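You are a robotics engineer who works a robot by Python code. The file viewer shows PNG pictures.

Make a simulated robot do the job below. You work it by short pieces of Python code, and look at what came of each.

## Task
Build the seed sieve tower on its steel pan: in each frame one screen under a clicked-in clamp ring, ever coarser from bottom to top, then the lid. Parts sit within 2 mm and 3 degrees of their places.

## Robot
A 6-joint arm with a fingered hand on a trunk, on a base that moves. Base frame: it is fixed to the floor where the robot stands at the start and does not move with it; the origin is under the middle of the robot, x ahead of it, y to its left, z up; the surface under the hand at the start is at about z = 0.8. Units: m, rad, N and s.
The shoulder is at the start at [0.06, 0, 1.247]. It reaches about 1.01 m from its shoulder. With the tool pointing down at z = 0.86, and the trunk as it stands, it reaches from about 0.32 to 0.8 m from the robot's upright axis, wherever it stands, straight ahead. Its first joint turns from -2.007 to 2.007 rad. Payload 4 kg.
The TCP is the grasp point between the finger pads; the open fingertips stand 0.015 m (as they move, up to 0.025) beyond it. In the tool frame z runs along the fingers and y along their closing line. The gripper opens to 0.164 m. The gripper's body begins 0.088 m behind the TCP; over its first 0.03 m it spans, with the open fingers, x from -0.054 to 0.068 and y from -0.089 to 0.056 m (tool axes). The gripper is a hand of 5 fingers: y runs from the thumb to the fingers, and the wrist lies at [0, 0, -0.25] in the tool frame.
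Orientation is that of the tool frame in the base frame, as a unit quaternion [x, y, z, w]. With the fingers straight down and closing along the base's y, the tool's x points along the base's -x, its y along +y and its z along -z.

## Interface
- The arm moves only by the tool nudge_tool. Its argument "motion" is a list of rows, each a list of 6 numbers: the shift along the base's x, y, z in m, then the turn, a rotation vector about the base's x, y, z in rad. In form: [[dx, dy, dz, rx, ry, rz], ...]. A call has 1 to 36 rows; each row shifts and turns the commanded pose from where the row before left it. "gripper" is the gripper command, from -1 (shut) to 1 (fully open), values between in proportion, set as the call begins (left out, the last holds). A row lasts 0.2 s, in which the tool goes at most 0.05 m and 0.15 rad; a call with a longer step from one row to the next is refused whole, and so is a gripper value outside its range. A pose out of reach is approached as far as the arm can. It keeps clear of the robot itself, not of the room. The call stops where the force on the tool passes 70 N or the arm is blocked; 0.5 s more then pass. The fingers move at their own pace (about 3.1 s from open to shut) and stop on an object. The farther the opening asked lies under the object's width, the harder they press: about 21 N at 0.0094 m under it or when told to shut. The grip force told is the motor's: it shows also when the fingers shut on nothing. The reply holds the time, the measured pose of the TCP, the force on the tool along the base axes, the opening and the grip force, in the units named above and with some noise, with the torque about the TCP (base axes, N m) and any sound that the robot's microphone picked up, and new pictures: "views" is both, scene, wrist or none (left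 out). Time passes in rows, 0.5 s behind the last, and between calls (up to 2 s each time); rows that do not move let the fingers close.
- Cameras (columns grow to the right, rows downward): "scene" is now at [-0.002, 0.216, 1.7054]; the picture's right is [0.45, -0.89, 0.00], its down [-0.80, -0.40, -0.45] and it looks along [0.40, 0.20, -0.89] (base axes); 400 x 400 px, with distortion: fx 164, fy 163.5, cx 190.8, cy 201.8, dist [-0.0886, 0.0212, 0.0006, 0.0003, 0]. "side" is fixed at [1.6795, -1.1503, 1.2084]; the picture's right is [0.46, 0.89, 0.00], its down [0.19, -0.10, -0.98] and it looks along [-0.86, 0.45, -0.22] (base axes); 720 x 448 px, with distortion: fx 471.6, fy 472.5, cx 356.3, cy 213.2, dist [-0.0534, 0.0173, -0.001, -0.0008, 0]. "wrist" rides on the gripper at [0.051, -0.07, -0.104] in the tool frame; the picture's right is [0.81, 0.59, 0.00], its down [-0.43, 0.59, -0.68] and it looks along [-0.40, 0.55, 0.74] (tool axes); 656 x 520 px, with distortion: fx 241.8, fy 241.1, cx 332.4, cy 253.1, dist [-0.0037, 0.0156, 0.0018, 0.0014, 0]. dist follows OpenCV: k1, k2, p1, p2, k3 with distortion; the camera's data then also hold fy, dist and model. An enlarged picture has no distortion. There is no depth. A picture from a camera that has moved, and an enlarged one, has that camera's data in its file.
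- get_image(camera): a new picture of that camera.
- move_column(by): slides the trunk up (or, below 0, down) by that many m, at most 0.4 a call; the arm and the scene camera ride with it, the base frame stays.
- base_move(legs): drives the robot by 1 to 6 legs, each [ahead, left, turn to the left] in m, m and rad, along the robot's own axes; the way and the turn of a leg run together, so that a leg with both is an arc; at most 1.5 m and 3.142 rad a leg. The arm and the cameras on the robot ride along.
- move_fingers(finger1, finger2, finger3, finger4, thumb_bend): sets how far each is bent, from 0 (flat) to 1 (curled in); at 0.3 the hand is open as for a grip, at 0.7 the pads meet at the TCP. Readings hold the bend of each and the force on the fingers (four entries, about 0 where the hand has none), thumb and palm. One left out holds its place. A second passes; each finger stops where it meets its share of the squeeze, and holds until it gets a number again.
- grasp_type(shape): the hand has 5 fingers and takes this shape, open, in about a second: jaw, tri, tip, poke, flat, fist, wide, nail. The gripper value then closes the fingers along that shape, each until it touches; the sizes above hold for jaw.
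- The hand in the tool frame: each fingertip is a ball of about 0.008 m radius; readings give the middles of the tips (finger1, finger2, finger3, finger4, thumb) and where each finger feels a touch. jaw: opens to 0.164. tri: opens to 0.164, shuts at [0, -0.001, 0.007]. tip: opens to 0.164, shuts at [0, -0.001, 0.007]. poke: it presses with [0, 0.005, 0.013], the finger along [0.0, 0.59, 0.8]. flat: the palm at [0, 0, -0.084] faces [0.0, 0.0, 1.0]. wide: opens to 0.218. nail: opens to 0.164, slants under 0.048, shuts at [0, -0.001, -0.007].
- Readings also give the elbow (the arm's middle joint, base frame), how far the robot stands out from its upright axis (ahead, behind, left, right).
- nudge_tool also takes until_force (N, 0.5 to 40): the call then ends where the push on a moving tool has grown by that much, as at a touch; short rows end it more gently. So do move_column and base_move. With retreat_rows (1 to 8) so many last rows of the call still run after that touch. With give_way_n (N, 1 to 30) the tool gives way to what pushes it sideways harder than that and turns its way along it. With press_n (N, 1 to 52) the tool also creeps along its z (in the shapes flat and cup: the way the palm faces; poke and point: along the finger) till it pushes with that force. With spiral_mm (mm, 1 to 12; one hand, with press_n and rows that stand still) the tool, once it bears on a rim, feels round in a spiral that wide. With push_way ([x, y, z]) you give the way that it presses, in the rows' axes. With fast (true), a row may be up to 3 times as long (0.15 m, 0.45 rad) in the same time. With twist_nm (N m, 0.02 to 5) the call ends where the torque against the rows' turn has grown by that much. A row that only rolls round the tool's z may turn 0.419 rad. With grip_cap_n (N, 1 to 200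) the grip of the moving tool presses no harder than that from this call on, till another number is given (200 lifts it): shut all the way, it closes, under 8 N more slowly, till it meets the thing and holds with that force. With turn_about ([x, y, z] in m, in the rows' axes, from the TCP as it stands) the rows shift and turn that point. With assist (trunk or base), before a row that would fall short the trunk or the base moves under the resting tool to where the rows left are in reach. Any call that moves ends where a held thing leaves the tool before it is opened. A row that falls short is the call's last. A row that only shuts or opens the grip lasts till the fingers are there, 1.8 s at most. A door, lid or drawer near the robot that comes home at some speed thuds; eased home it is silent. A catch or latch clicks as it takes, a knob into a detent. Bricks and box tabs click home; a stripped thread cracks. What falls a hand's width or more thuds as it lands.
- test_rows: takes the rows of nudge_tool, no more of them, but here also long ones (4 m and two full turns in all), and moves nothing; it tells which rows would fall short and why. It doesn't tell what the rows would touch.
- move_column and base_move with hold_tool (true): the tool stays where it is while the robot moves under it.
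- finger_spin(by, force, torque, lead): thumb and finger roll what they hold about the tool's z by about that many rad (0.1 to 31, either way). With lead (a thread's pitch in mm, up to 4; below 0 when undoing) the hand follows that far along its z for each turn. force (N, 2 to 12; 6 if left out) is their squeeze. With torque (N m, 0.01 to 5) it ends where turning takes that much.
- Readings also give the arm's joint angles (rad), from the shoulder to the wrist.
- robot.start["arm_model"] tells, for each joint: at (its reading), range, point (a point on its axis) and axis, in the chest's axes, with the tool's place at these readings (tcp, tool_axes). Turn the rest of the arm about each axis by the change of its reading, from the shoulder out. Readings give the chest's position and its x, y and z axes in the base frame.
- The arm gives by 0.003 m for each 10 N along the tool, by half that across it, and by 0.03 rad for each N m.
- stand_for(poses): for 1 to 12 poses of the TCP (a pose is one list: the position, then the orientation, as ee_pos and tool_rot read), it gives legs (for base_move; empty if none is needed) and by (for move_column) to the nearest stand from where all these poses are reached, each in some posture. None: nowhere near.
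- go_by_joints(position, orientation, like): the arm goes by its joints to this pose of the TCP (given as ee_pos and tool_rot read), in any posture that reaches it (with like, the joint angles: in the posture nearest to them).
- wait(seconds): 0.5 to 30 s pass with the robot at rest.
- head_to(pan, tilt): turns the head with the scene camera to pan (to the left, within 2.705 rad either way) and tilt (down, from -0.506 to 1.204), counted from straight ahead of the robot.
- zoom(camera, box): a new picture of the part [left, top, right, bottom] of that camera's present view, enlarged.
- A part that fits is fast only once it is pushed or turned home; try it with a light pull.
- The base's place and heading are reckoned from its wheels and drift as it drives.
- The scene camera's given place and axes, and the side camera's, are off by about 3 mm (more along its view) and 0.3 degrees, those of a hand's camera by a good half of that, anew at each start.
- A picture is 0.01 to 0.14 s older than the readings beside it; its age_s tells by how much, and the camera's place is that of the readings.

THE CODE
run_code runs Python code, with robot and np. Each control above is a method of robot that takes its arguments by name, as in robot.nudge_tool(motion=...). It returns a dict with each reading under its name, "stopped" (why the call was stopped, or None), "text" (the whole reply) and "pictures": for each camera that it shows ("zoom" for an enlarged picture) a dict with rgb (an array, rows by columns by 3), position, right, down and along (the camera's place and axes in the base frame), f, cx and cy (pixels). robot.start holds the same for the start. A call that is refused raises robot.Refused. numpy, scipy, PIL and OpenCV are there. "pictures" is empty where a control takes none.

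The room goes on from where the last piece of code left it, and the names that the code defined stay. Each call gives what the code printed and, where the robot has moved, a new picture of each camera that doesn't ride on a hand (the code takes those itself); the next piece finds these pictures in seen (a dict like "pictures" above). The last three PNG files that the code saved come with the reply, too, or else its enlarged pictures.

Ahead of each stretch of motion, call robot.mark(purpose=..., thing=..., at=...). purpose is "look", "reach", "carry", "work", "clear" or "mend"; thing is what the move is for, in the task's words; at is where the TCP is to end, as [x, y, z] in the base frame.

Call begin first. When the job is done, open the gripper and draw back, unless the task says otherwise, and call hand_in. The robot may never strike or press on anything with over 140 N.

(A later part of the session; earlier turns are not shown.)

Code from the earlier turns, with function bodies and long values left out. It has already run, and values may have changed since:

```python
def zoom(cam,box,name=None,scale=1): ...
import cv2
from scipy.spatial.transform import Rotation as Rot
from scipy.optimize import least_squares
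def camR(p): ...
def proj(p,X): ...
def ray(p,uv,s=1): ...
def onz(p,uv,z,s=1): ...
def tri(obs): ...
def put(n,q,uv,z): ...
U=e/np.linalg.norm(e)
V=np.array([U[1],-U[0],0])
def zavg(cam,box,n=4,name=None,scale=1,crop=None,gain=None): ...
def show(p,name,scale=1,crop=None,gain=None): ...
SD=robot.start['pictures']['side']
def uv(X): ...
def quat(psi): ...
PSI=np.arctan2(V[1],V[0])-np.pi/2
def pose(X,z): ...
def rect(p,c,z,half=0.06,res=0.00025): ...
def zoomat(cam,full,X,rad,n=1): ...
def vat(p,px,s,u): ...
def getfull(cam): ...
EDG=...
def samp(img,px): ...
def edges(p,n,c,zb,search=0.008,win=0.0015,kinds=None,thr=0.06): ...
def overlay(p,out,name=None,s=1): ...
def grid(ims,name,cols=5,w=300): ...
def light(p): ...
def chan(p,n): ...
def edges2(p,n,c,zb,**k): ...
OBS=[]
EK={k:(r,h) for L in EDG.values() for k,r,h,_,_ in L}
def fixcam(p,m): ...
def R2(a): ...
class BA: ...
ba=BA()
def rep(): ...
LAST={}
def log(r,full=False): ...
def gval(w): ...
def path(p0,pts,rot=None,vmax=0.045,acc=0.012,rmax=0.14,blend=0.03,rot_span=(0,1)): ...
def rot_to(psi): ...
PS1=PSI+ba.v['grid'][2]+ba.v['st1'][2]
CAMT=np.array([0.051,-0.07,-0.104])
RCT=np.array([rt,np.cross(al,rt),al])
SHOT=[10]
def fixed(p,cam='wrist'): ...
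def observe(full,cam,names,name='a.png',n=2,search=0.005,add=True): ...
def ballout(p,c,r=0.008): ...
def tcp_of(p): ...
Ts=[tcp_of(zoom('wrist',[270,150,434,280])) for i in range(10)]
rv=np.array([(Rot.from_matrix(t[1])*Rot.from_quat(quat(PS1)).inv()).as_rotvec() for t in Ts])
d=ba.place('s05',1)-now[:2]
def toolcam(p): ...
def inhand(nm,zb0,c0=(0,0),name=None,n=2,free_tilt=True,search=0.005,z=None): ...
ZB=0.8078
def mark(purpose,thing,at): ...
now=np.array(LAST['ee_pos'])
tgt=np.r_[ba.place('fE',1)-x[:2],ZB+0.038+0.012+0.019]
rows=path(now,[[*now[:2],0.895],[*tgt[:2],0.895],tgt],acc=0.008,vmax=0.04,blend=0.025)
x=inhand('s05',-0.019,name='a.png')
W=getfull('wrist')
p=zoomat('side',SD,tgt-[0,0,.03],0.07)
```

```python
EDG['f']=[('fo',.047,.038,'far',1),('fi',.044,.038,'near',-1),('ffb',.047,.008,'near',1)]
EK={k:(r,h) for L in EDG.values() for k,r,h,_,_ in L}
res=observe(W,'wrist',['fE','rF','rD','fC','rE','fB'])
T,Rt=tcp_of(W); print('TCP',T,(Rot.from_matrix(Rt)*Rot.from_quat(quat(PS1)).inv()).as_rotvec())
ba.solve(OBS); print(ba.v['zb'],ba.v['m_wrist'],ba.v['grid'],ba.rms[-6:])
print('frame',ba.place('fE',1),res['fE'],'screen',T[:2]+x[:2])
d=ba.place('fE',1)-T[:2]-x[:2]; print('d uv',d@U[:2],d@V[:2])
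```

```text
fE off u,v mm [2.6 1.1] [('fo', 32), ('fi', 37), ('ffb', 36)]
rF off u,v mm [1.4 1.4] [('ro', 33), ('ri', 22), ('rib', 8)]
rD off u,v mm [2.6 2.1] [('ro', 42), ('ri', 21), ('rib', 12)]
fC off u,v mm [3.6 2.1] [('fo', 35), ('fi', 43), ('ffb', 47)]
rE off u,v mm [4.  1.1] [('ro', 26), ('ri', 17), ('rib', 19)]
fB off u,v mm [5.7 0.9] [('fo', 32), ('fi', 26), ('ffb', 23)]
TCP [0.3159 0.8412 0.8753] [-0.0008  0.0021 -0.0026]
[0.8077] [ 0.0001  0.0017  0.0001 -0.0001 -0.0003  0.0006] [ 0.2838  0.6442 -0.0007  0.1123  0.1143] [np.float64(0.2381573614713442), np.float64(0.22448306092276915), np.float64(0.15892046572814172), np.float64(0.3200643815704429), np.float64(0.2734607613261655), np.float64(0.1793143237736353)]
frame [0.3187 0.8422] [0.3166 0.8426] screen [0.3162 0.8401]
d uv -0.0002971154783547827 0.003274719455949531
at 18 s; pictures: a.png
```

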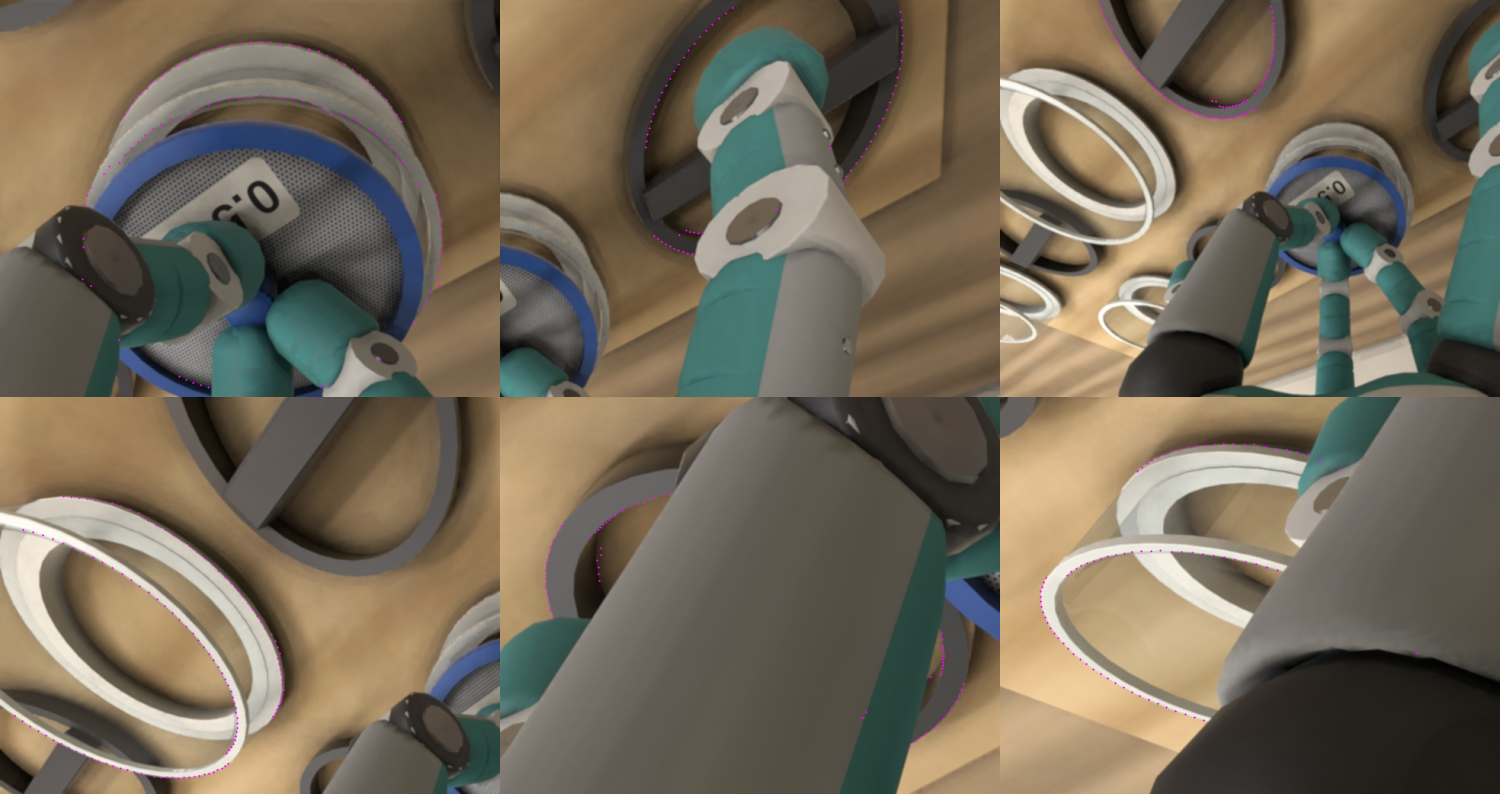

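```python
_add=BA.add
def add2(s,k,mu,sig):
    if k.startswith('j'): sig=np.array([.001]*3+[.0013]*3)
    _add(s,k,mu,sig)
BA.add=add2
for k in ba.sig:
    if k.startswith('j'): ba.sig[k]=np.array([.001]*3+[.0013]*3)
ba.solve(OBS); print(ba.v['zb'],ba.v['m_wrist'],ba.v['grid'],np.round(ba.rms[-6:],2),ba.v['j%d'%SHOT[0]])
def true_tcp(p,shot):
    q=fixcam(p,ba.v['m_wrist']+ba.v['j%d'%shot]); t=fixcam(dict(p,position=CAMT.copy(),right=RCT[0],down=RCT[1],along=RCT[2]),ba.v['m_wrist'])
    Rt=camR(q).T@camR(t); return q['position']-Rt@t['position'],Rt
T,Rt=true_tcp(W,SHOT[0]); print(T,(Rot.from_matrix(Rt)*Rot.from_quat(quat(PS1)).inv()).as_rotvec())
for ft in(True,False):
    x=inhand('s05',-0.0195,free_tilt=ft)
    d=ba.place('fE',1)-T[:2]-x[:2]; print('d uv',d@U[:2],d@V[:2])
```

```text
[0.8078] [-0.0001  0.0009  0.0007  0.0002  0.0003  0.    ] [ 0.2855  0.6419 -0.0016  0.1118  0.1138] [0.22 0.19 0.18 0.31 0.25 0.18] [-0.0012  0.0004 -0.0008  0.0007  0.0001  0.0001]
[0.3159 0.8399 0.8763] [-0.0008  0.0014 -0.0026]
s05 in hand: u,v,z mm [ -1.8  -0.4 -20.6] tilt deg about u,v [-0.4  1. ] med res 0.42
d uv 0.0009244537719776665 0.0027412037419334585
s05 in hand: u,v,z mm [ -1.9  -0.4 -20.6] tilt deg about u,v [-0.  0.] med res 0.74
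d uv 0.000980813358066677 0.00272094178005717
at 18 s; pictures: 231_zoom.png, 232_zoom.png, 233_zoom.png
```

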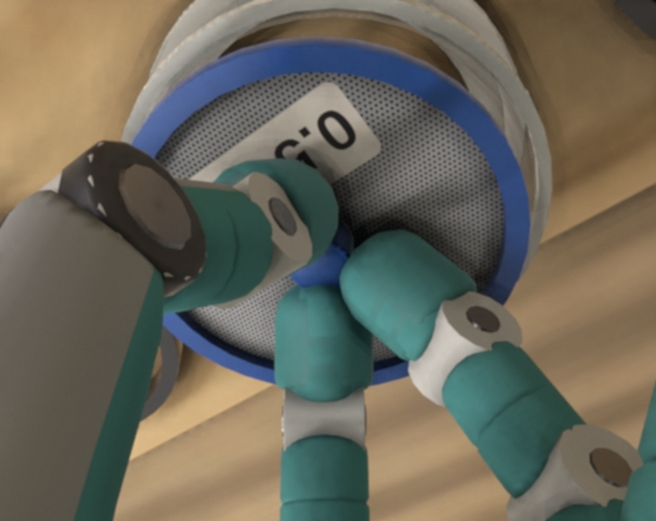

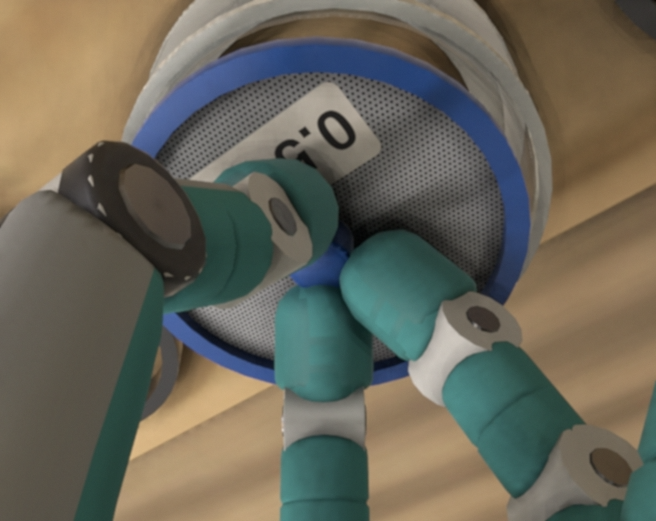

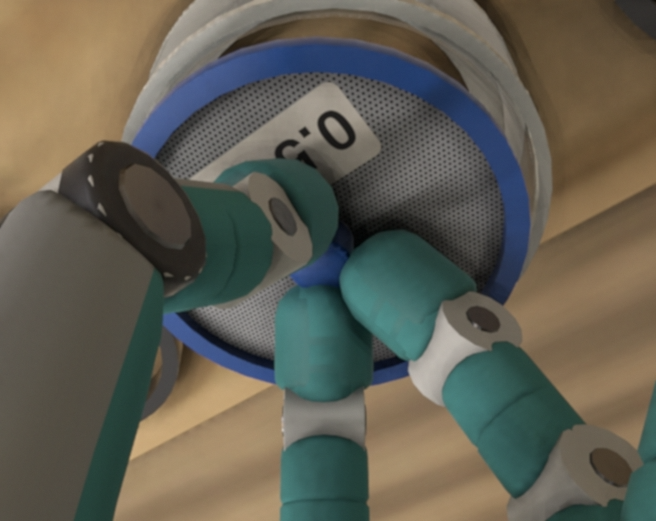

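```python
def R6(v): return [float(a) for a in v]+[0,0,0]
rows=[R6([d[0]*.6,d[1]*.6,-0.004]),R6([d[0]*.4,d[1]*.4,-0.004])]
log(robot.nudge_tool(motion=rows))
def fitpart(q,nm,x0,kinds=None,sig_z=0.002,sig_t=0.03,search=0.004,mask=None,win=0.002):
    x=np.array(list(x0)+[0,0.]); zb0=x0[2]
    for it in range(2):
        c,out=edges2(q,nm,x[:2],x[2],search=search if it==0 else 0.001,win=win,kinds=kinds); x[:2]=c
        if mask is not None: out=[(k,px[mask(px)]) for k,px in out]; out=[o for o in out if len(o[1])]
        def f(x):
            R=Rot.from_rotvec([x[3],x[4],0]).as_matrix(); res=[]
            for key,px in out:
                r,h=EK[key]; r+=ba.v.get('r_'+key+'wrist',[0])[0]
                d=ray(q,px)@R; o=(q['position']-x[:3])@R; t=(h-o[2])/d[:,2]; X=o+d*t[:,None]
                res.append((np.hypot(X[:,0],X[:,1])-r)/0.0002)
            return np.concatenate(res)
        def g(x):
            r=f(x); return np.r_[np.sign(r)*np.sqrt(np.log1p(r*r))*0.5,(x[2]-zb0)/sig_z,x[3]/sig_t,x[4]/sig_t]
        s=least_squares(g,x,x_scale=[.001,.001,.001,.01,.01]); x=s.x
    return x,out,np.median(np.abs(f(x)))
def fmt(x): return 'u,v,z mm %s tilt deg %s'%(np.round(1000*np.array([x[:2]@U[:2],x[:2]@V[:2],x[2]]),1),np.round(np.degrees([x[3:]@U[:2],x[3:]@V[:2]]),1))
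def handmask(z,nm=None):
    a=cv2.GaussianBlur(z['rgb'].astype(np.float32),(0,0),1.5); teal=(a[...,1]>a[...,0]*1.35)&(a[...,1]>a[...,2]*0.93)&(a[...,2]>a[...,0]*1.3)
    m=cv2.dilate(teal.astype(np.uint8),np.ones((13,13),np.uint8))>0
    if nm=='lid': m[:]=False
    return lambda px:~m[np.clip(px[:,1].astype(int),0,m.shape[0]-1),np.clip(px[:,0].astype(int),0,m.shape[1]-1)]
def align(held,zh,target,ztop,name='a.png',box=(212,110,452,300),th0=None):
    """held part against the frame under it, both in the tool frame. ztop: world z of the target's bottom"""
    z=zavg('wrist',box,2); q=toolcam(z); mk=handmask(z)
    xh,o1,e1=fitpart(q,held,[0,0,zh],mask=handmask(z,held),sig_z=0.001)
    xt,o2,e2=fitpart(q,target,[0,0,ztop-LAST['ee_pos'][2]],sig_z=0.0008,sig_t=0.002,mask=mk,search=0.005)
    overlay(z,o1+o2,name,2); d=xt[:2]-xh[:2]
    print(held,fmt(xh),round(e1,2),'\n'+target,fmt(xt),round(e2,2),'\n d uv mm',np.round(1000*np.array([d@U[:2],d@V[:2]]),1))
    return d,xh,xt
d,xh,xt=align('s05',-0.0206,'fE',ZB)
p=zoomat('side',SD,np.array(LAST['ee_pos'])-[0,0,.03],0.05); show(p,'b.png',2)
```

```text
t: 19.2 | ee_pos: [0.3171, 0.8422, 0.8672] | force: [0.5, 0.2, -0.3] | ft_torque: [0.02, 0.01, 0.01] | grip_width: 0.0065 | grip_force: 10.0 | finger forces: [0.0, 5.3, 6.8, 0.0, 8.8, 0.0] | touch: [-, [0.0017, 0.0051, 0.0081], [-0.0051, 0.0058, 0.008], -, [-0.0006, -0.0063, 0.008]] | joints allow a turn about the tool's z of: [2.793, -3.142]
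s05 u,v,z mm [ -1.8  -0.4 -20.7] tilt deg [-0.4  1. ] 0.37 
fE u,v,z mm [ -1.4   0.1 -60.1] tilt deg [-0. -0.] 0.55 
 d uv mm [0.4 0.5]
at 19 s; pictures: scene, side, a.png, b.png
```

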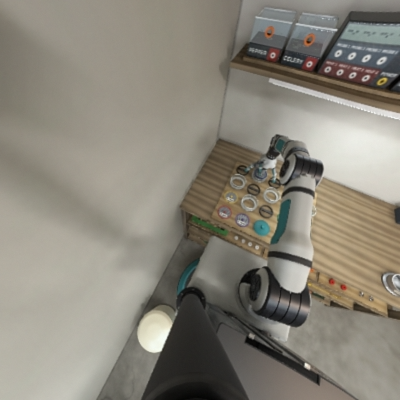

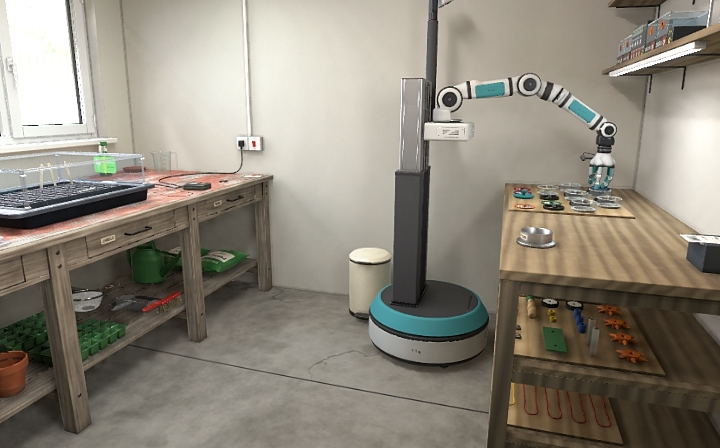

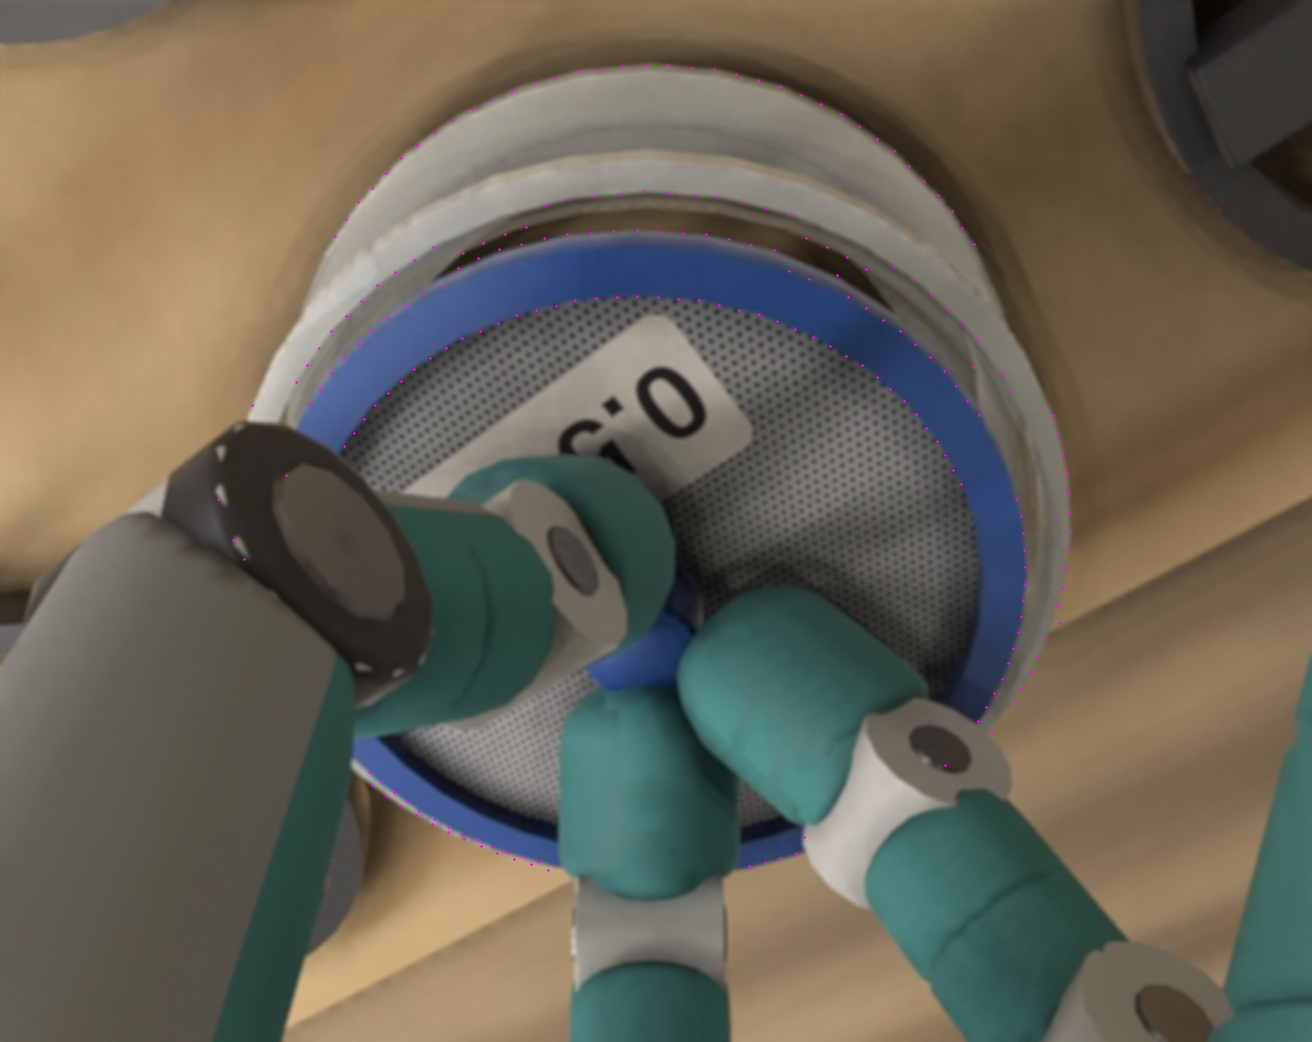

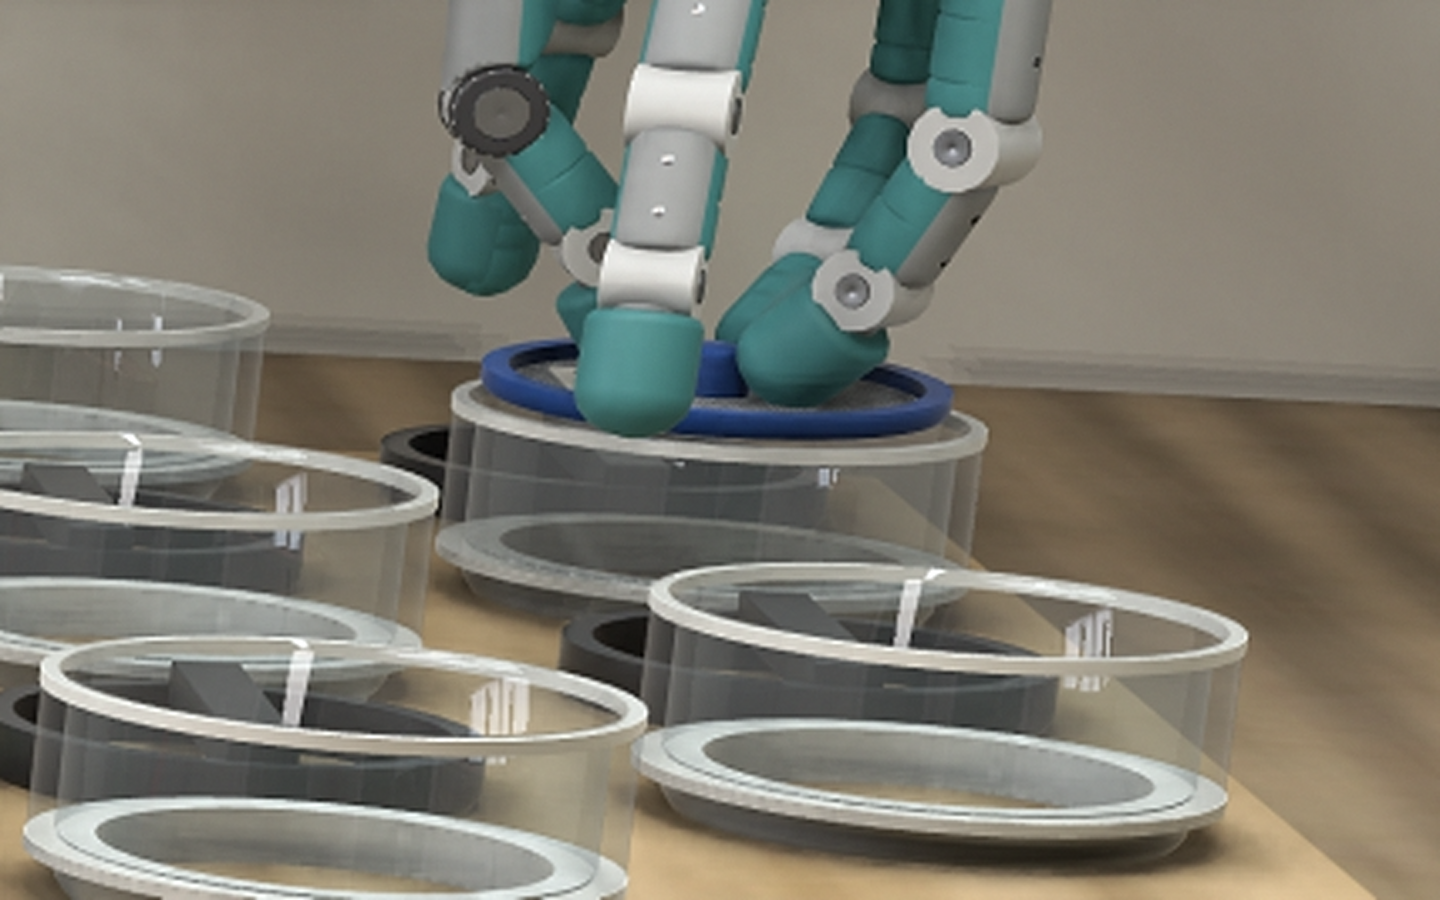

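```python
rows=[R6([d[0],d[1],-0.003])]+[R6([0,0,-0.004])]*6+[R6([0,0,-0.002])]*3
log(robot.nudge_tool(motion=rows,until_force=3),True)
z=zavg('wrist',(212,110,452,300),2,'a.png',2); q=toolcam(z)
xh,o1,e1=fitpart(q,'s05',[0,0,-0.020],mask=handmask(z),sig_z=0.001); print(fmt(xh),e1)
p=zoomat('side',SD,np.array(LAST['ee_pos'])-[0,0,.01],0.05); show(p,'b.png',2)
```

```text
t: 22.0
ee_pos: [0.3187, 0.844, 0.8359]
tool_rot: [0.384, 0.924, -0.001, 0.0]
force: [0.5, -0.1, 1.1]
ft_torque: [-0.01, 0.01, 0.03]
grip_width: 0.0069
grip_force: 10.0
shape: tri
bend: [0.27, 0.69, 0.68, 0.27, 0.68]
finger forces: [0.1, 4.9, 8.3, 0.1, 9.9, 0.0]
fingertips: [[0.0899, -0.0295, 0.0047], [0.0075, 0.0087, 0.0065], [-0.0077, 0.0093, 0.0068], [-0.0891, -0.0288, 0.0051], [0.0001, -0.0108, 0.0076]]
touch: [-, [0.0039, 0.0046, 0.007], [-0.0039, 0.0056, 0.0072], -, [-0.0012, -0.0063, 0.0065]]
joint angles: [-0.129, 1.347, 0.0, 0.829, 0.002, 0.963, 0.131]
elbow: [0.1026, 0.5592, 1.2869]
joints allow a turn about the tool's z of: [2.793, -3.142]
trunk travel left (down, up): [-0.775, 0.215]
robot x, y, heading: [-0.1553, 0.2421, 0.783]
stands out: [0.819, 0.335, 0.321, 0.319]
chest position: [-0.1546, 0.2416, 1.2466]
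chest axes: [[0.7077, 0.7065, -0.0024], [-0.7065, 0.7077, -0.0013], [0.0008, 0.0026, 1.0]]
head pan, tilt: [0.463, 1.107]
stopped in row 10: the force on the tool changed by as much as was asked; the commanded pose now lies on the row's line, as far along as the tool got
u,v,z mm [ -1.8  -0.3 -20.1] tilt deg [0.3 0. ] 1.0261411831546594
at 22 s; pictures: scene, side, a.png, b.png
```

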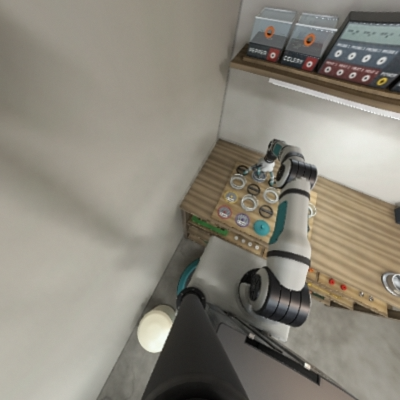

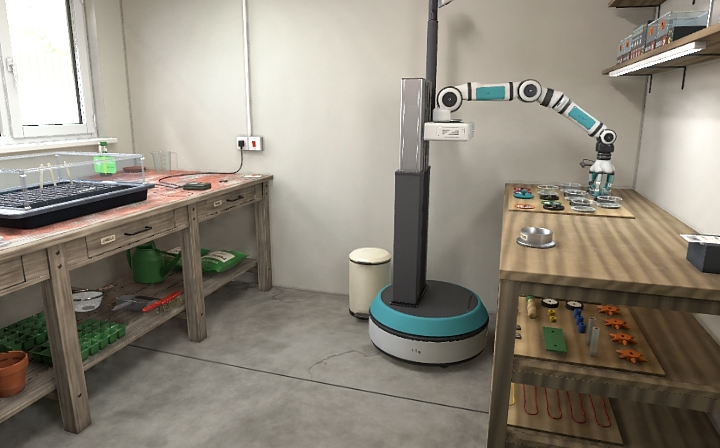

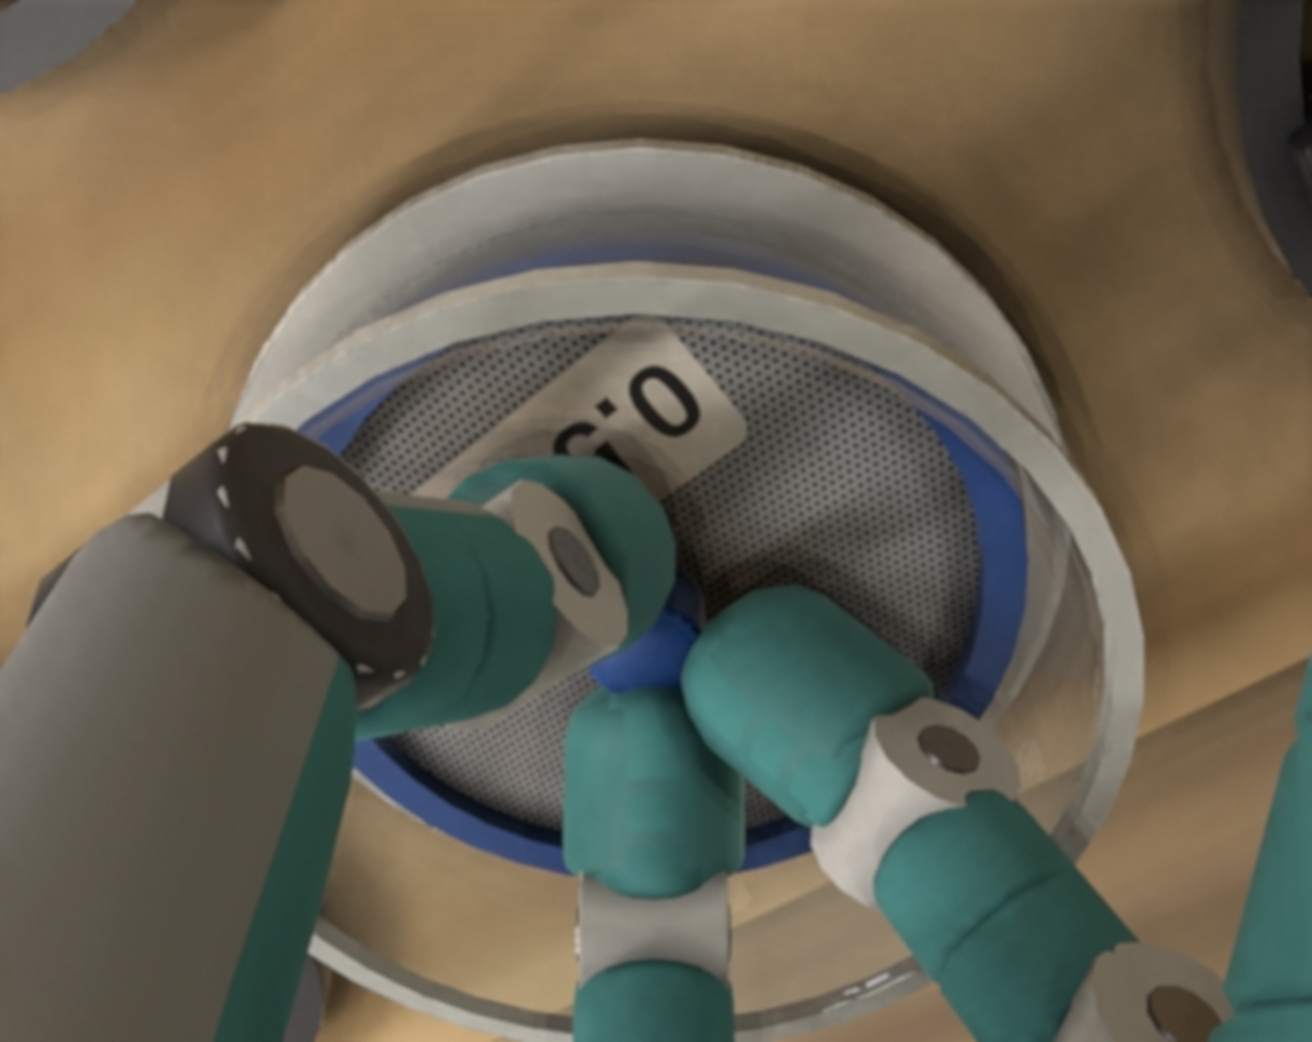

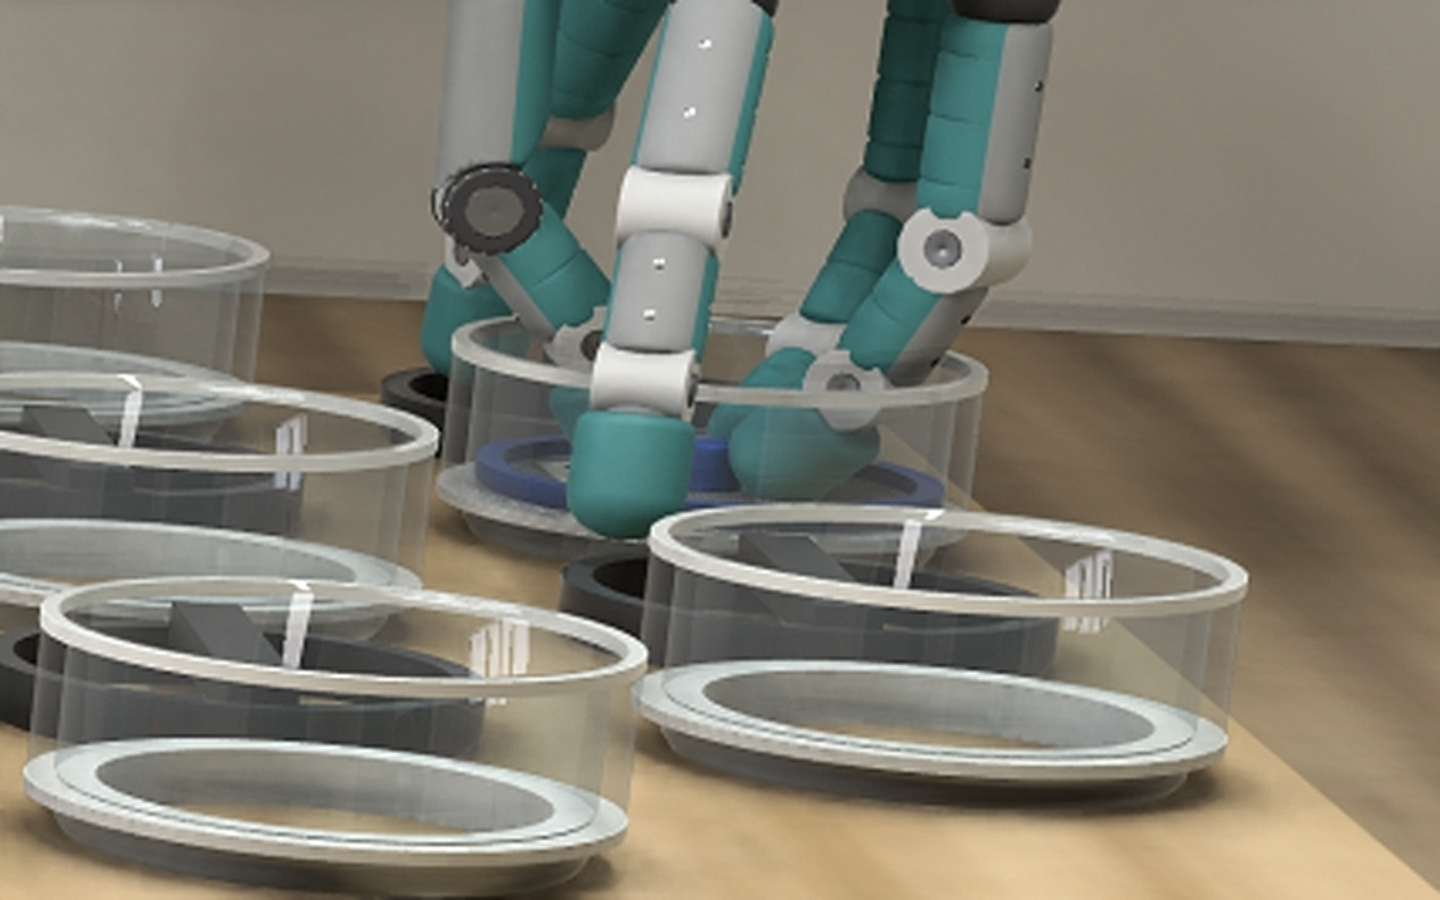

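```python
now=np.array(LAST['ee_pos'])
mark('clear','0.5 mm screen',now+[0,0,0.04])
log(robot.nudge_tool(motion=[[0]*6],gripper=gval(0.02)),True)
tgt=np.r_[ba.place('rF',1),0.878]
mark('reach','clamp ring',[*tgt[:2],0.826])
rows=path(now,[[*now[:2],0.885],tgt],acc=0.008,vmax=0.04,blend=0.015)
print(len(rows),robot.test_rows(motion=rows)['text'].split('\n')[0])
log(robot.nudge_tool(motion=rows),True); print(tgt)
print(robot.test_rows(motion=[R6([0,0,-0.055])])['text'])
W=getfull('wrist'); show(W,'a.png',1.6)
p=zoomat('side',SD,tgt-[0,0,.02],0.11); show(p,'b.png',2)
```

```text
t: 23.5
ee_pos: [0.3186, 0.8438, 0.8357]
tool_rot: [0.384, 0.924, -0.001, 0.0]
force: [0.1, -0.3, 1.3]
mean force: [-0.26, 0.14, 1.21]
ft_torque: [0.0, -0.01, 0.02]
grip_width: 0.0201
grip_force: 0.0
shape: tri
bend: [0.04, 0.65, 0.65, 0.03, 0.65]
finger forces: [0.1, 0.2, 0.6, 0.1, 0.2, 0.1]
fingertips: [[0.1103, -0.0357, -0.0091], [0.01, 0.0137, 0.0058], [-0.0106, 0.0156, 0.0061], [-0.1103, -0.0357, -0.0084], [0.0007, -0.0171, 0.0071]]
touch: [-, -, [-0.0269, 0.0371, -0.0097], -, -]
joint angles: [-0.129, 1.347, 0.0, 0.831, 0.002, 0.963, 0.131]
elbow: [0.1026, 0.5592, 1.2869]
joints allow a turn about the tool's z of: [2.793, -3.142]
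trunk travel left (down, up): [-0.775, 0.215]
robot x, y, heading: [-0.1553, 0.2421, 0.783]
stands out: [0.819, 0.335, 0.321, 0.319]
chest position: [-0.1546, 0.2416, 1.2466]
chest axes: [[0.7077, 0.7065, -0.0024], [-0.7065, 0.7077, -0.0013], [0.0008, 0.0026, 1.0]]
head pan, tilt: [0.463, 1.107]
8 every row is in reach
t: 25.5
ee_pos: [0.2387, 0.9189, 0.8792]
tool_rot: [0.385, 0.923, -0.001, 0.001]
force: [0.5, -0.1, 0.4]
ft_torque: [-0.05, 0.03, -0.01]
grip_width: 0.0196
grip_force: 0.1
shape: tri
bend: [0.0, 0.65, 0.65, 0.0, 0.65]
finger forces: [0.0, 0.0, 0.0, 0.1, 0.0, 0.0]
fingertips: [[0.1131, -0.0372, -0.0106], [0.0107, 0.0147, 0.0056], [-0.0108, 0.0149, 0.0074], [-0.1127, -0.0359, -0.0101], [0.0007, -0.0171, 0.0071]]
joint angles: [-0.281, 1.335, 0.0, 0.737, 0.0, 1.07, 0.283]
elbow: [0.0557, 0.59, 1.2951]
joints allow a turn about the tool's z of: [2.618, -3.142]
trunk travel left (down, up): [-0.775, 0.215]
robot x, y, heading: [-0.1553, 0.2421, 0.781]
stands out: [0.815, 0.335, 0.329, 0.319]
chest position: [-0.155, 0.2422, 1.2466]
chest axes: [[0.7078, 0.7065, -0.0025], [-0.7065, 0.7077, -0.0018], [0.0005, 0.003, 1.0]]
head pan, tilt: [0.463, 1.107]
[0.2392 0.9199 0.878 ]
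every row is in reach
fingertips at the last pose, as now bent (base frame): [[0.133, 0.973, 0.835], [0.241, 0.937, 0.818], [0.257, 0.922, 0.817], [0.292, 0.814, 0.834], [0.226, 0.907, 0.817]]
at 25 s; pictures: scene, side, a.png, b.png
```

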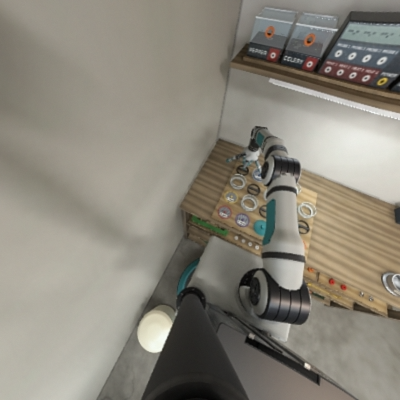

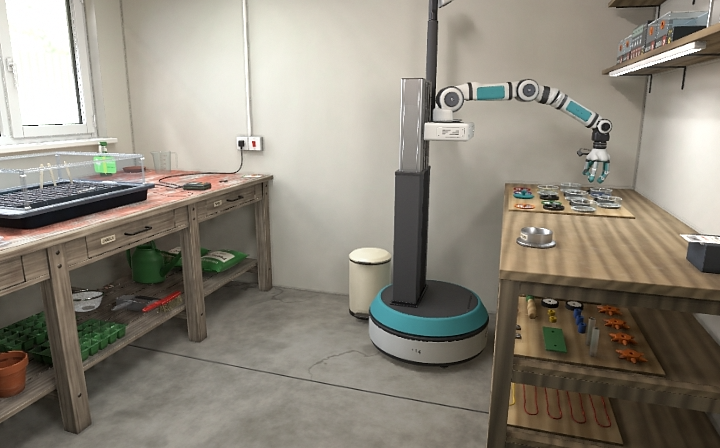

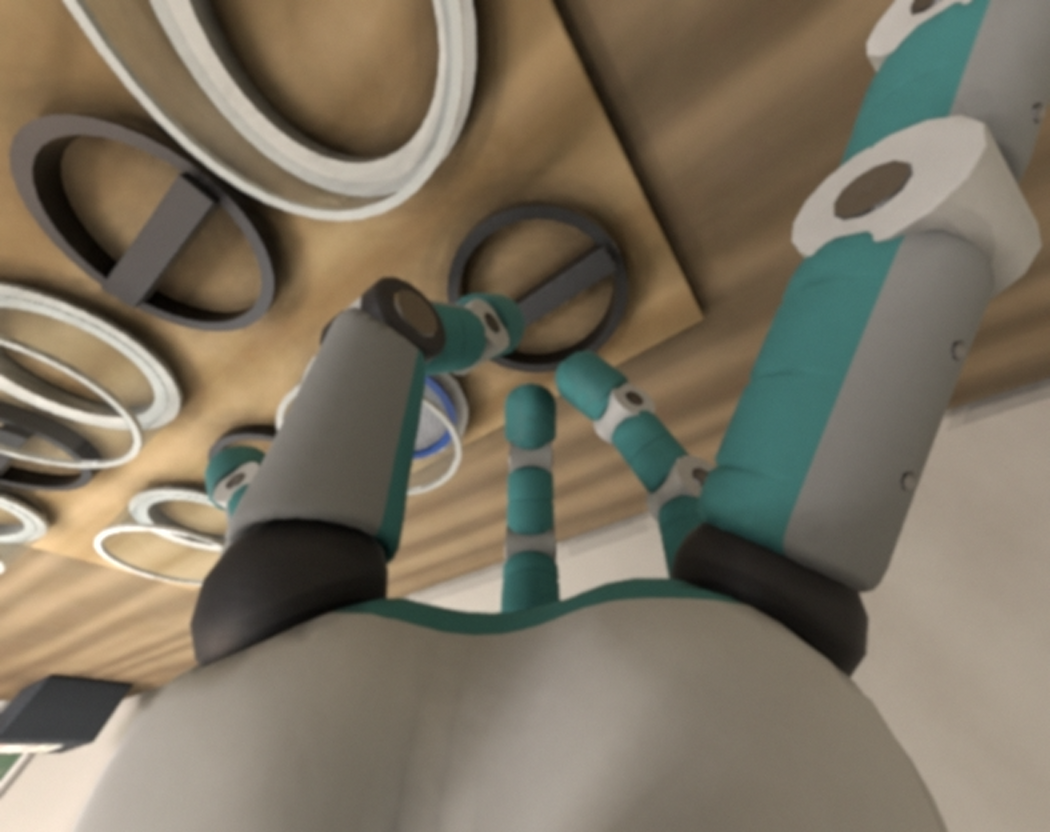

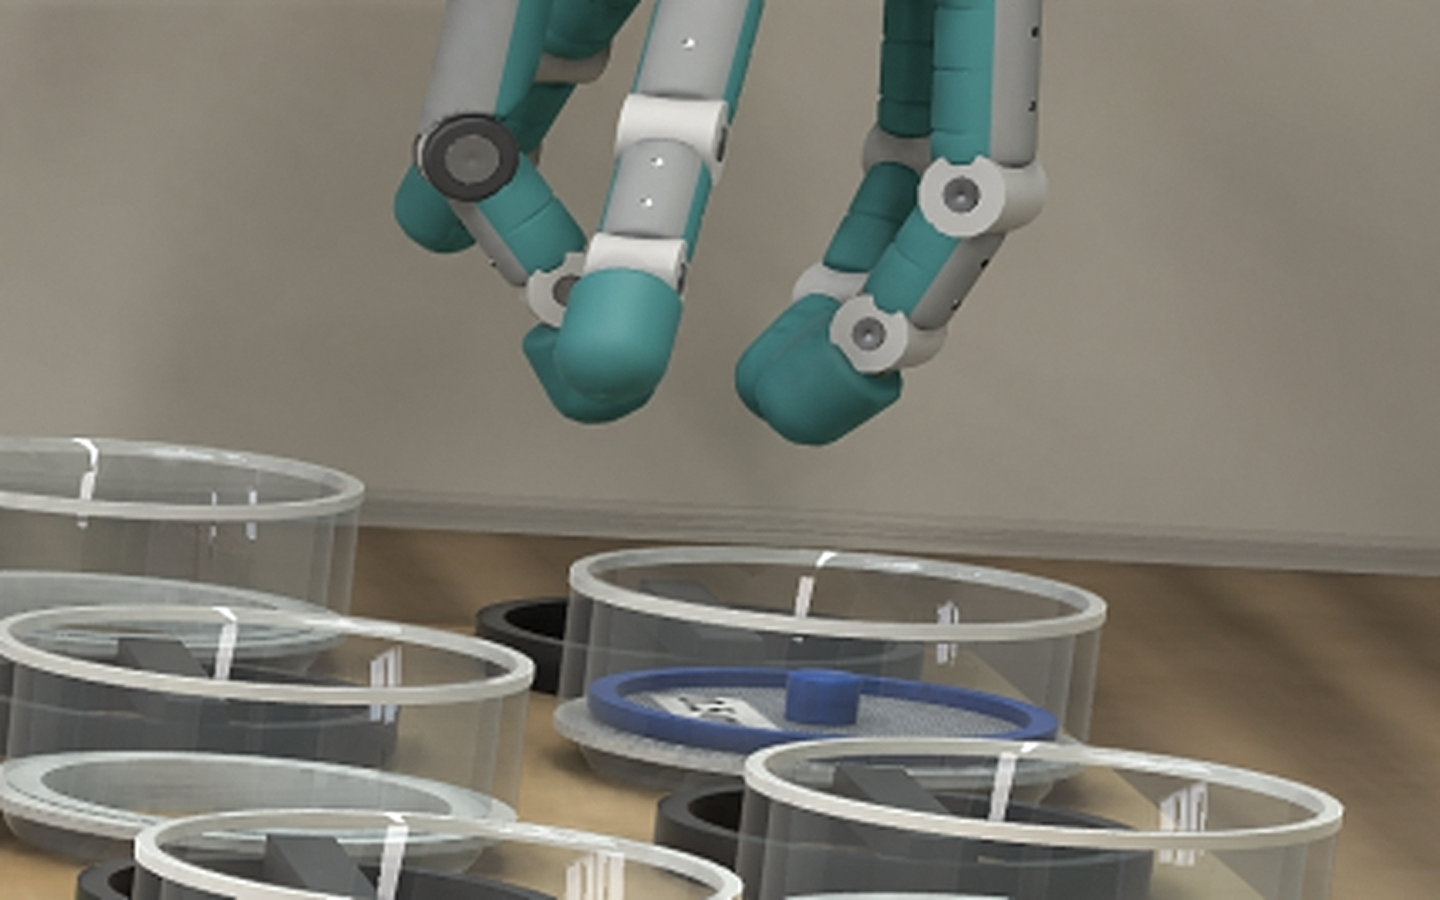

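```python
log(robot.move_fingers(finger4=1.0),True)
W=getfull('wrist'); show(W,'a.png',1.6)
p=zoomat('side',SD,tgt-[0,0,-.01],0.11); show(p,'b.png',2)
S=getfull('scene'); p=zoomat('scene',S,tgt+[0,0,.02],0.13); show(p,'c.png',2.2)
```

```text
t: 26.7
ee_pos: [0.2388, 0.9187, 0.8791]
tool_rot: [0.383, 0.924, 0.0, -0.001]
force: [0.7, 0.1, -0.9]
mean force: [-0.06, -0.03, -0.07]
ft_torque: [-0.04, 0.01, -0.03]
grip_width: 0.101
grip_force: 0.2
shape: fingers
bend: [0.0, 0.65, 0.65, 0.2, 0.65]
finger forces: [0.0, 0.1, 0.0, 0.0, 0.0, 0.0]
fingertips: [[0.1131, -0.0372, -0.0106], [0.0107, 0.0147, 0.0056], [-0.0108, 0.0149, 0.0074], [-0.0971, -0.0311, 0.0023], [0.0007, -0.0171, 0.0071]]
joint angles: [-0.281, 1.333, 0.0, 0.738, 0.002, 1.068, 0.281]
elbow: [0.0557, 0.59, 1.2951]
trunk travel left (down, up): [-0.775, 0.215]
robot x, y, heading: [-0.1553, 0.2421, 0.783]
stands out: [0.815, 0.335, 0.329, 0.319]
chest position: [-0.1549, 0.242, 1.2466]
chest axes: [[0.7077, 0.7065, -0.0024], [-0.7065, 0.7077, -0.0017], [0.0005, 0.0029, 1.0]]
head pan, tilt: [0.463, 1.107]
at 27 s; pictures: scene, side, a.png, b.png, c.png
```

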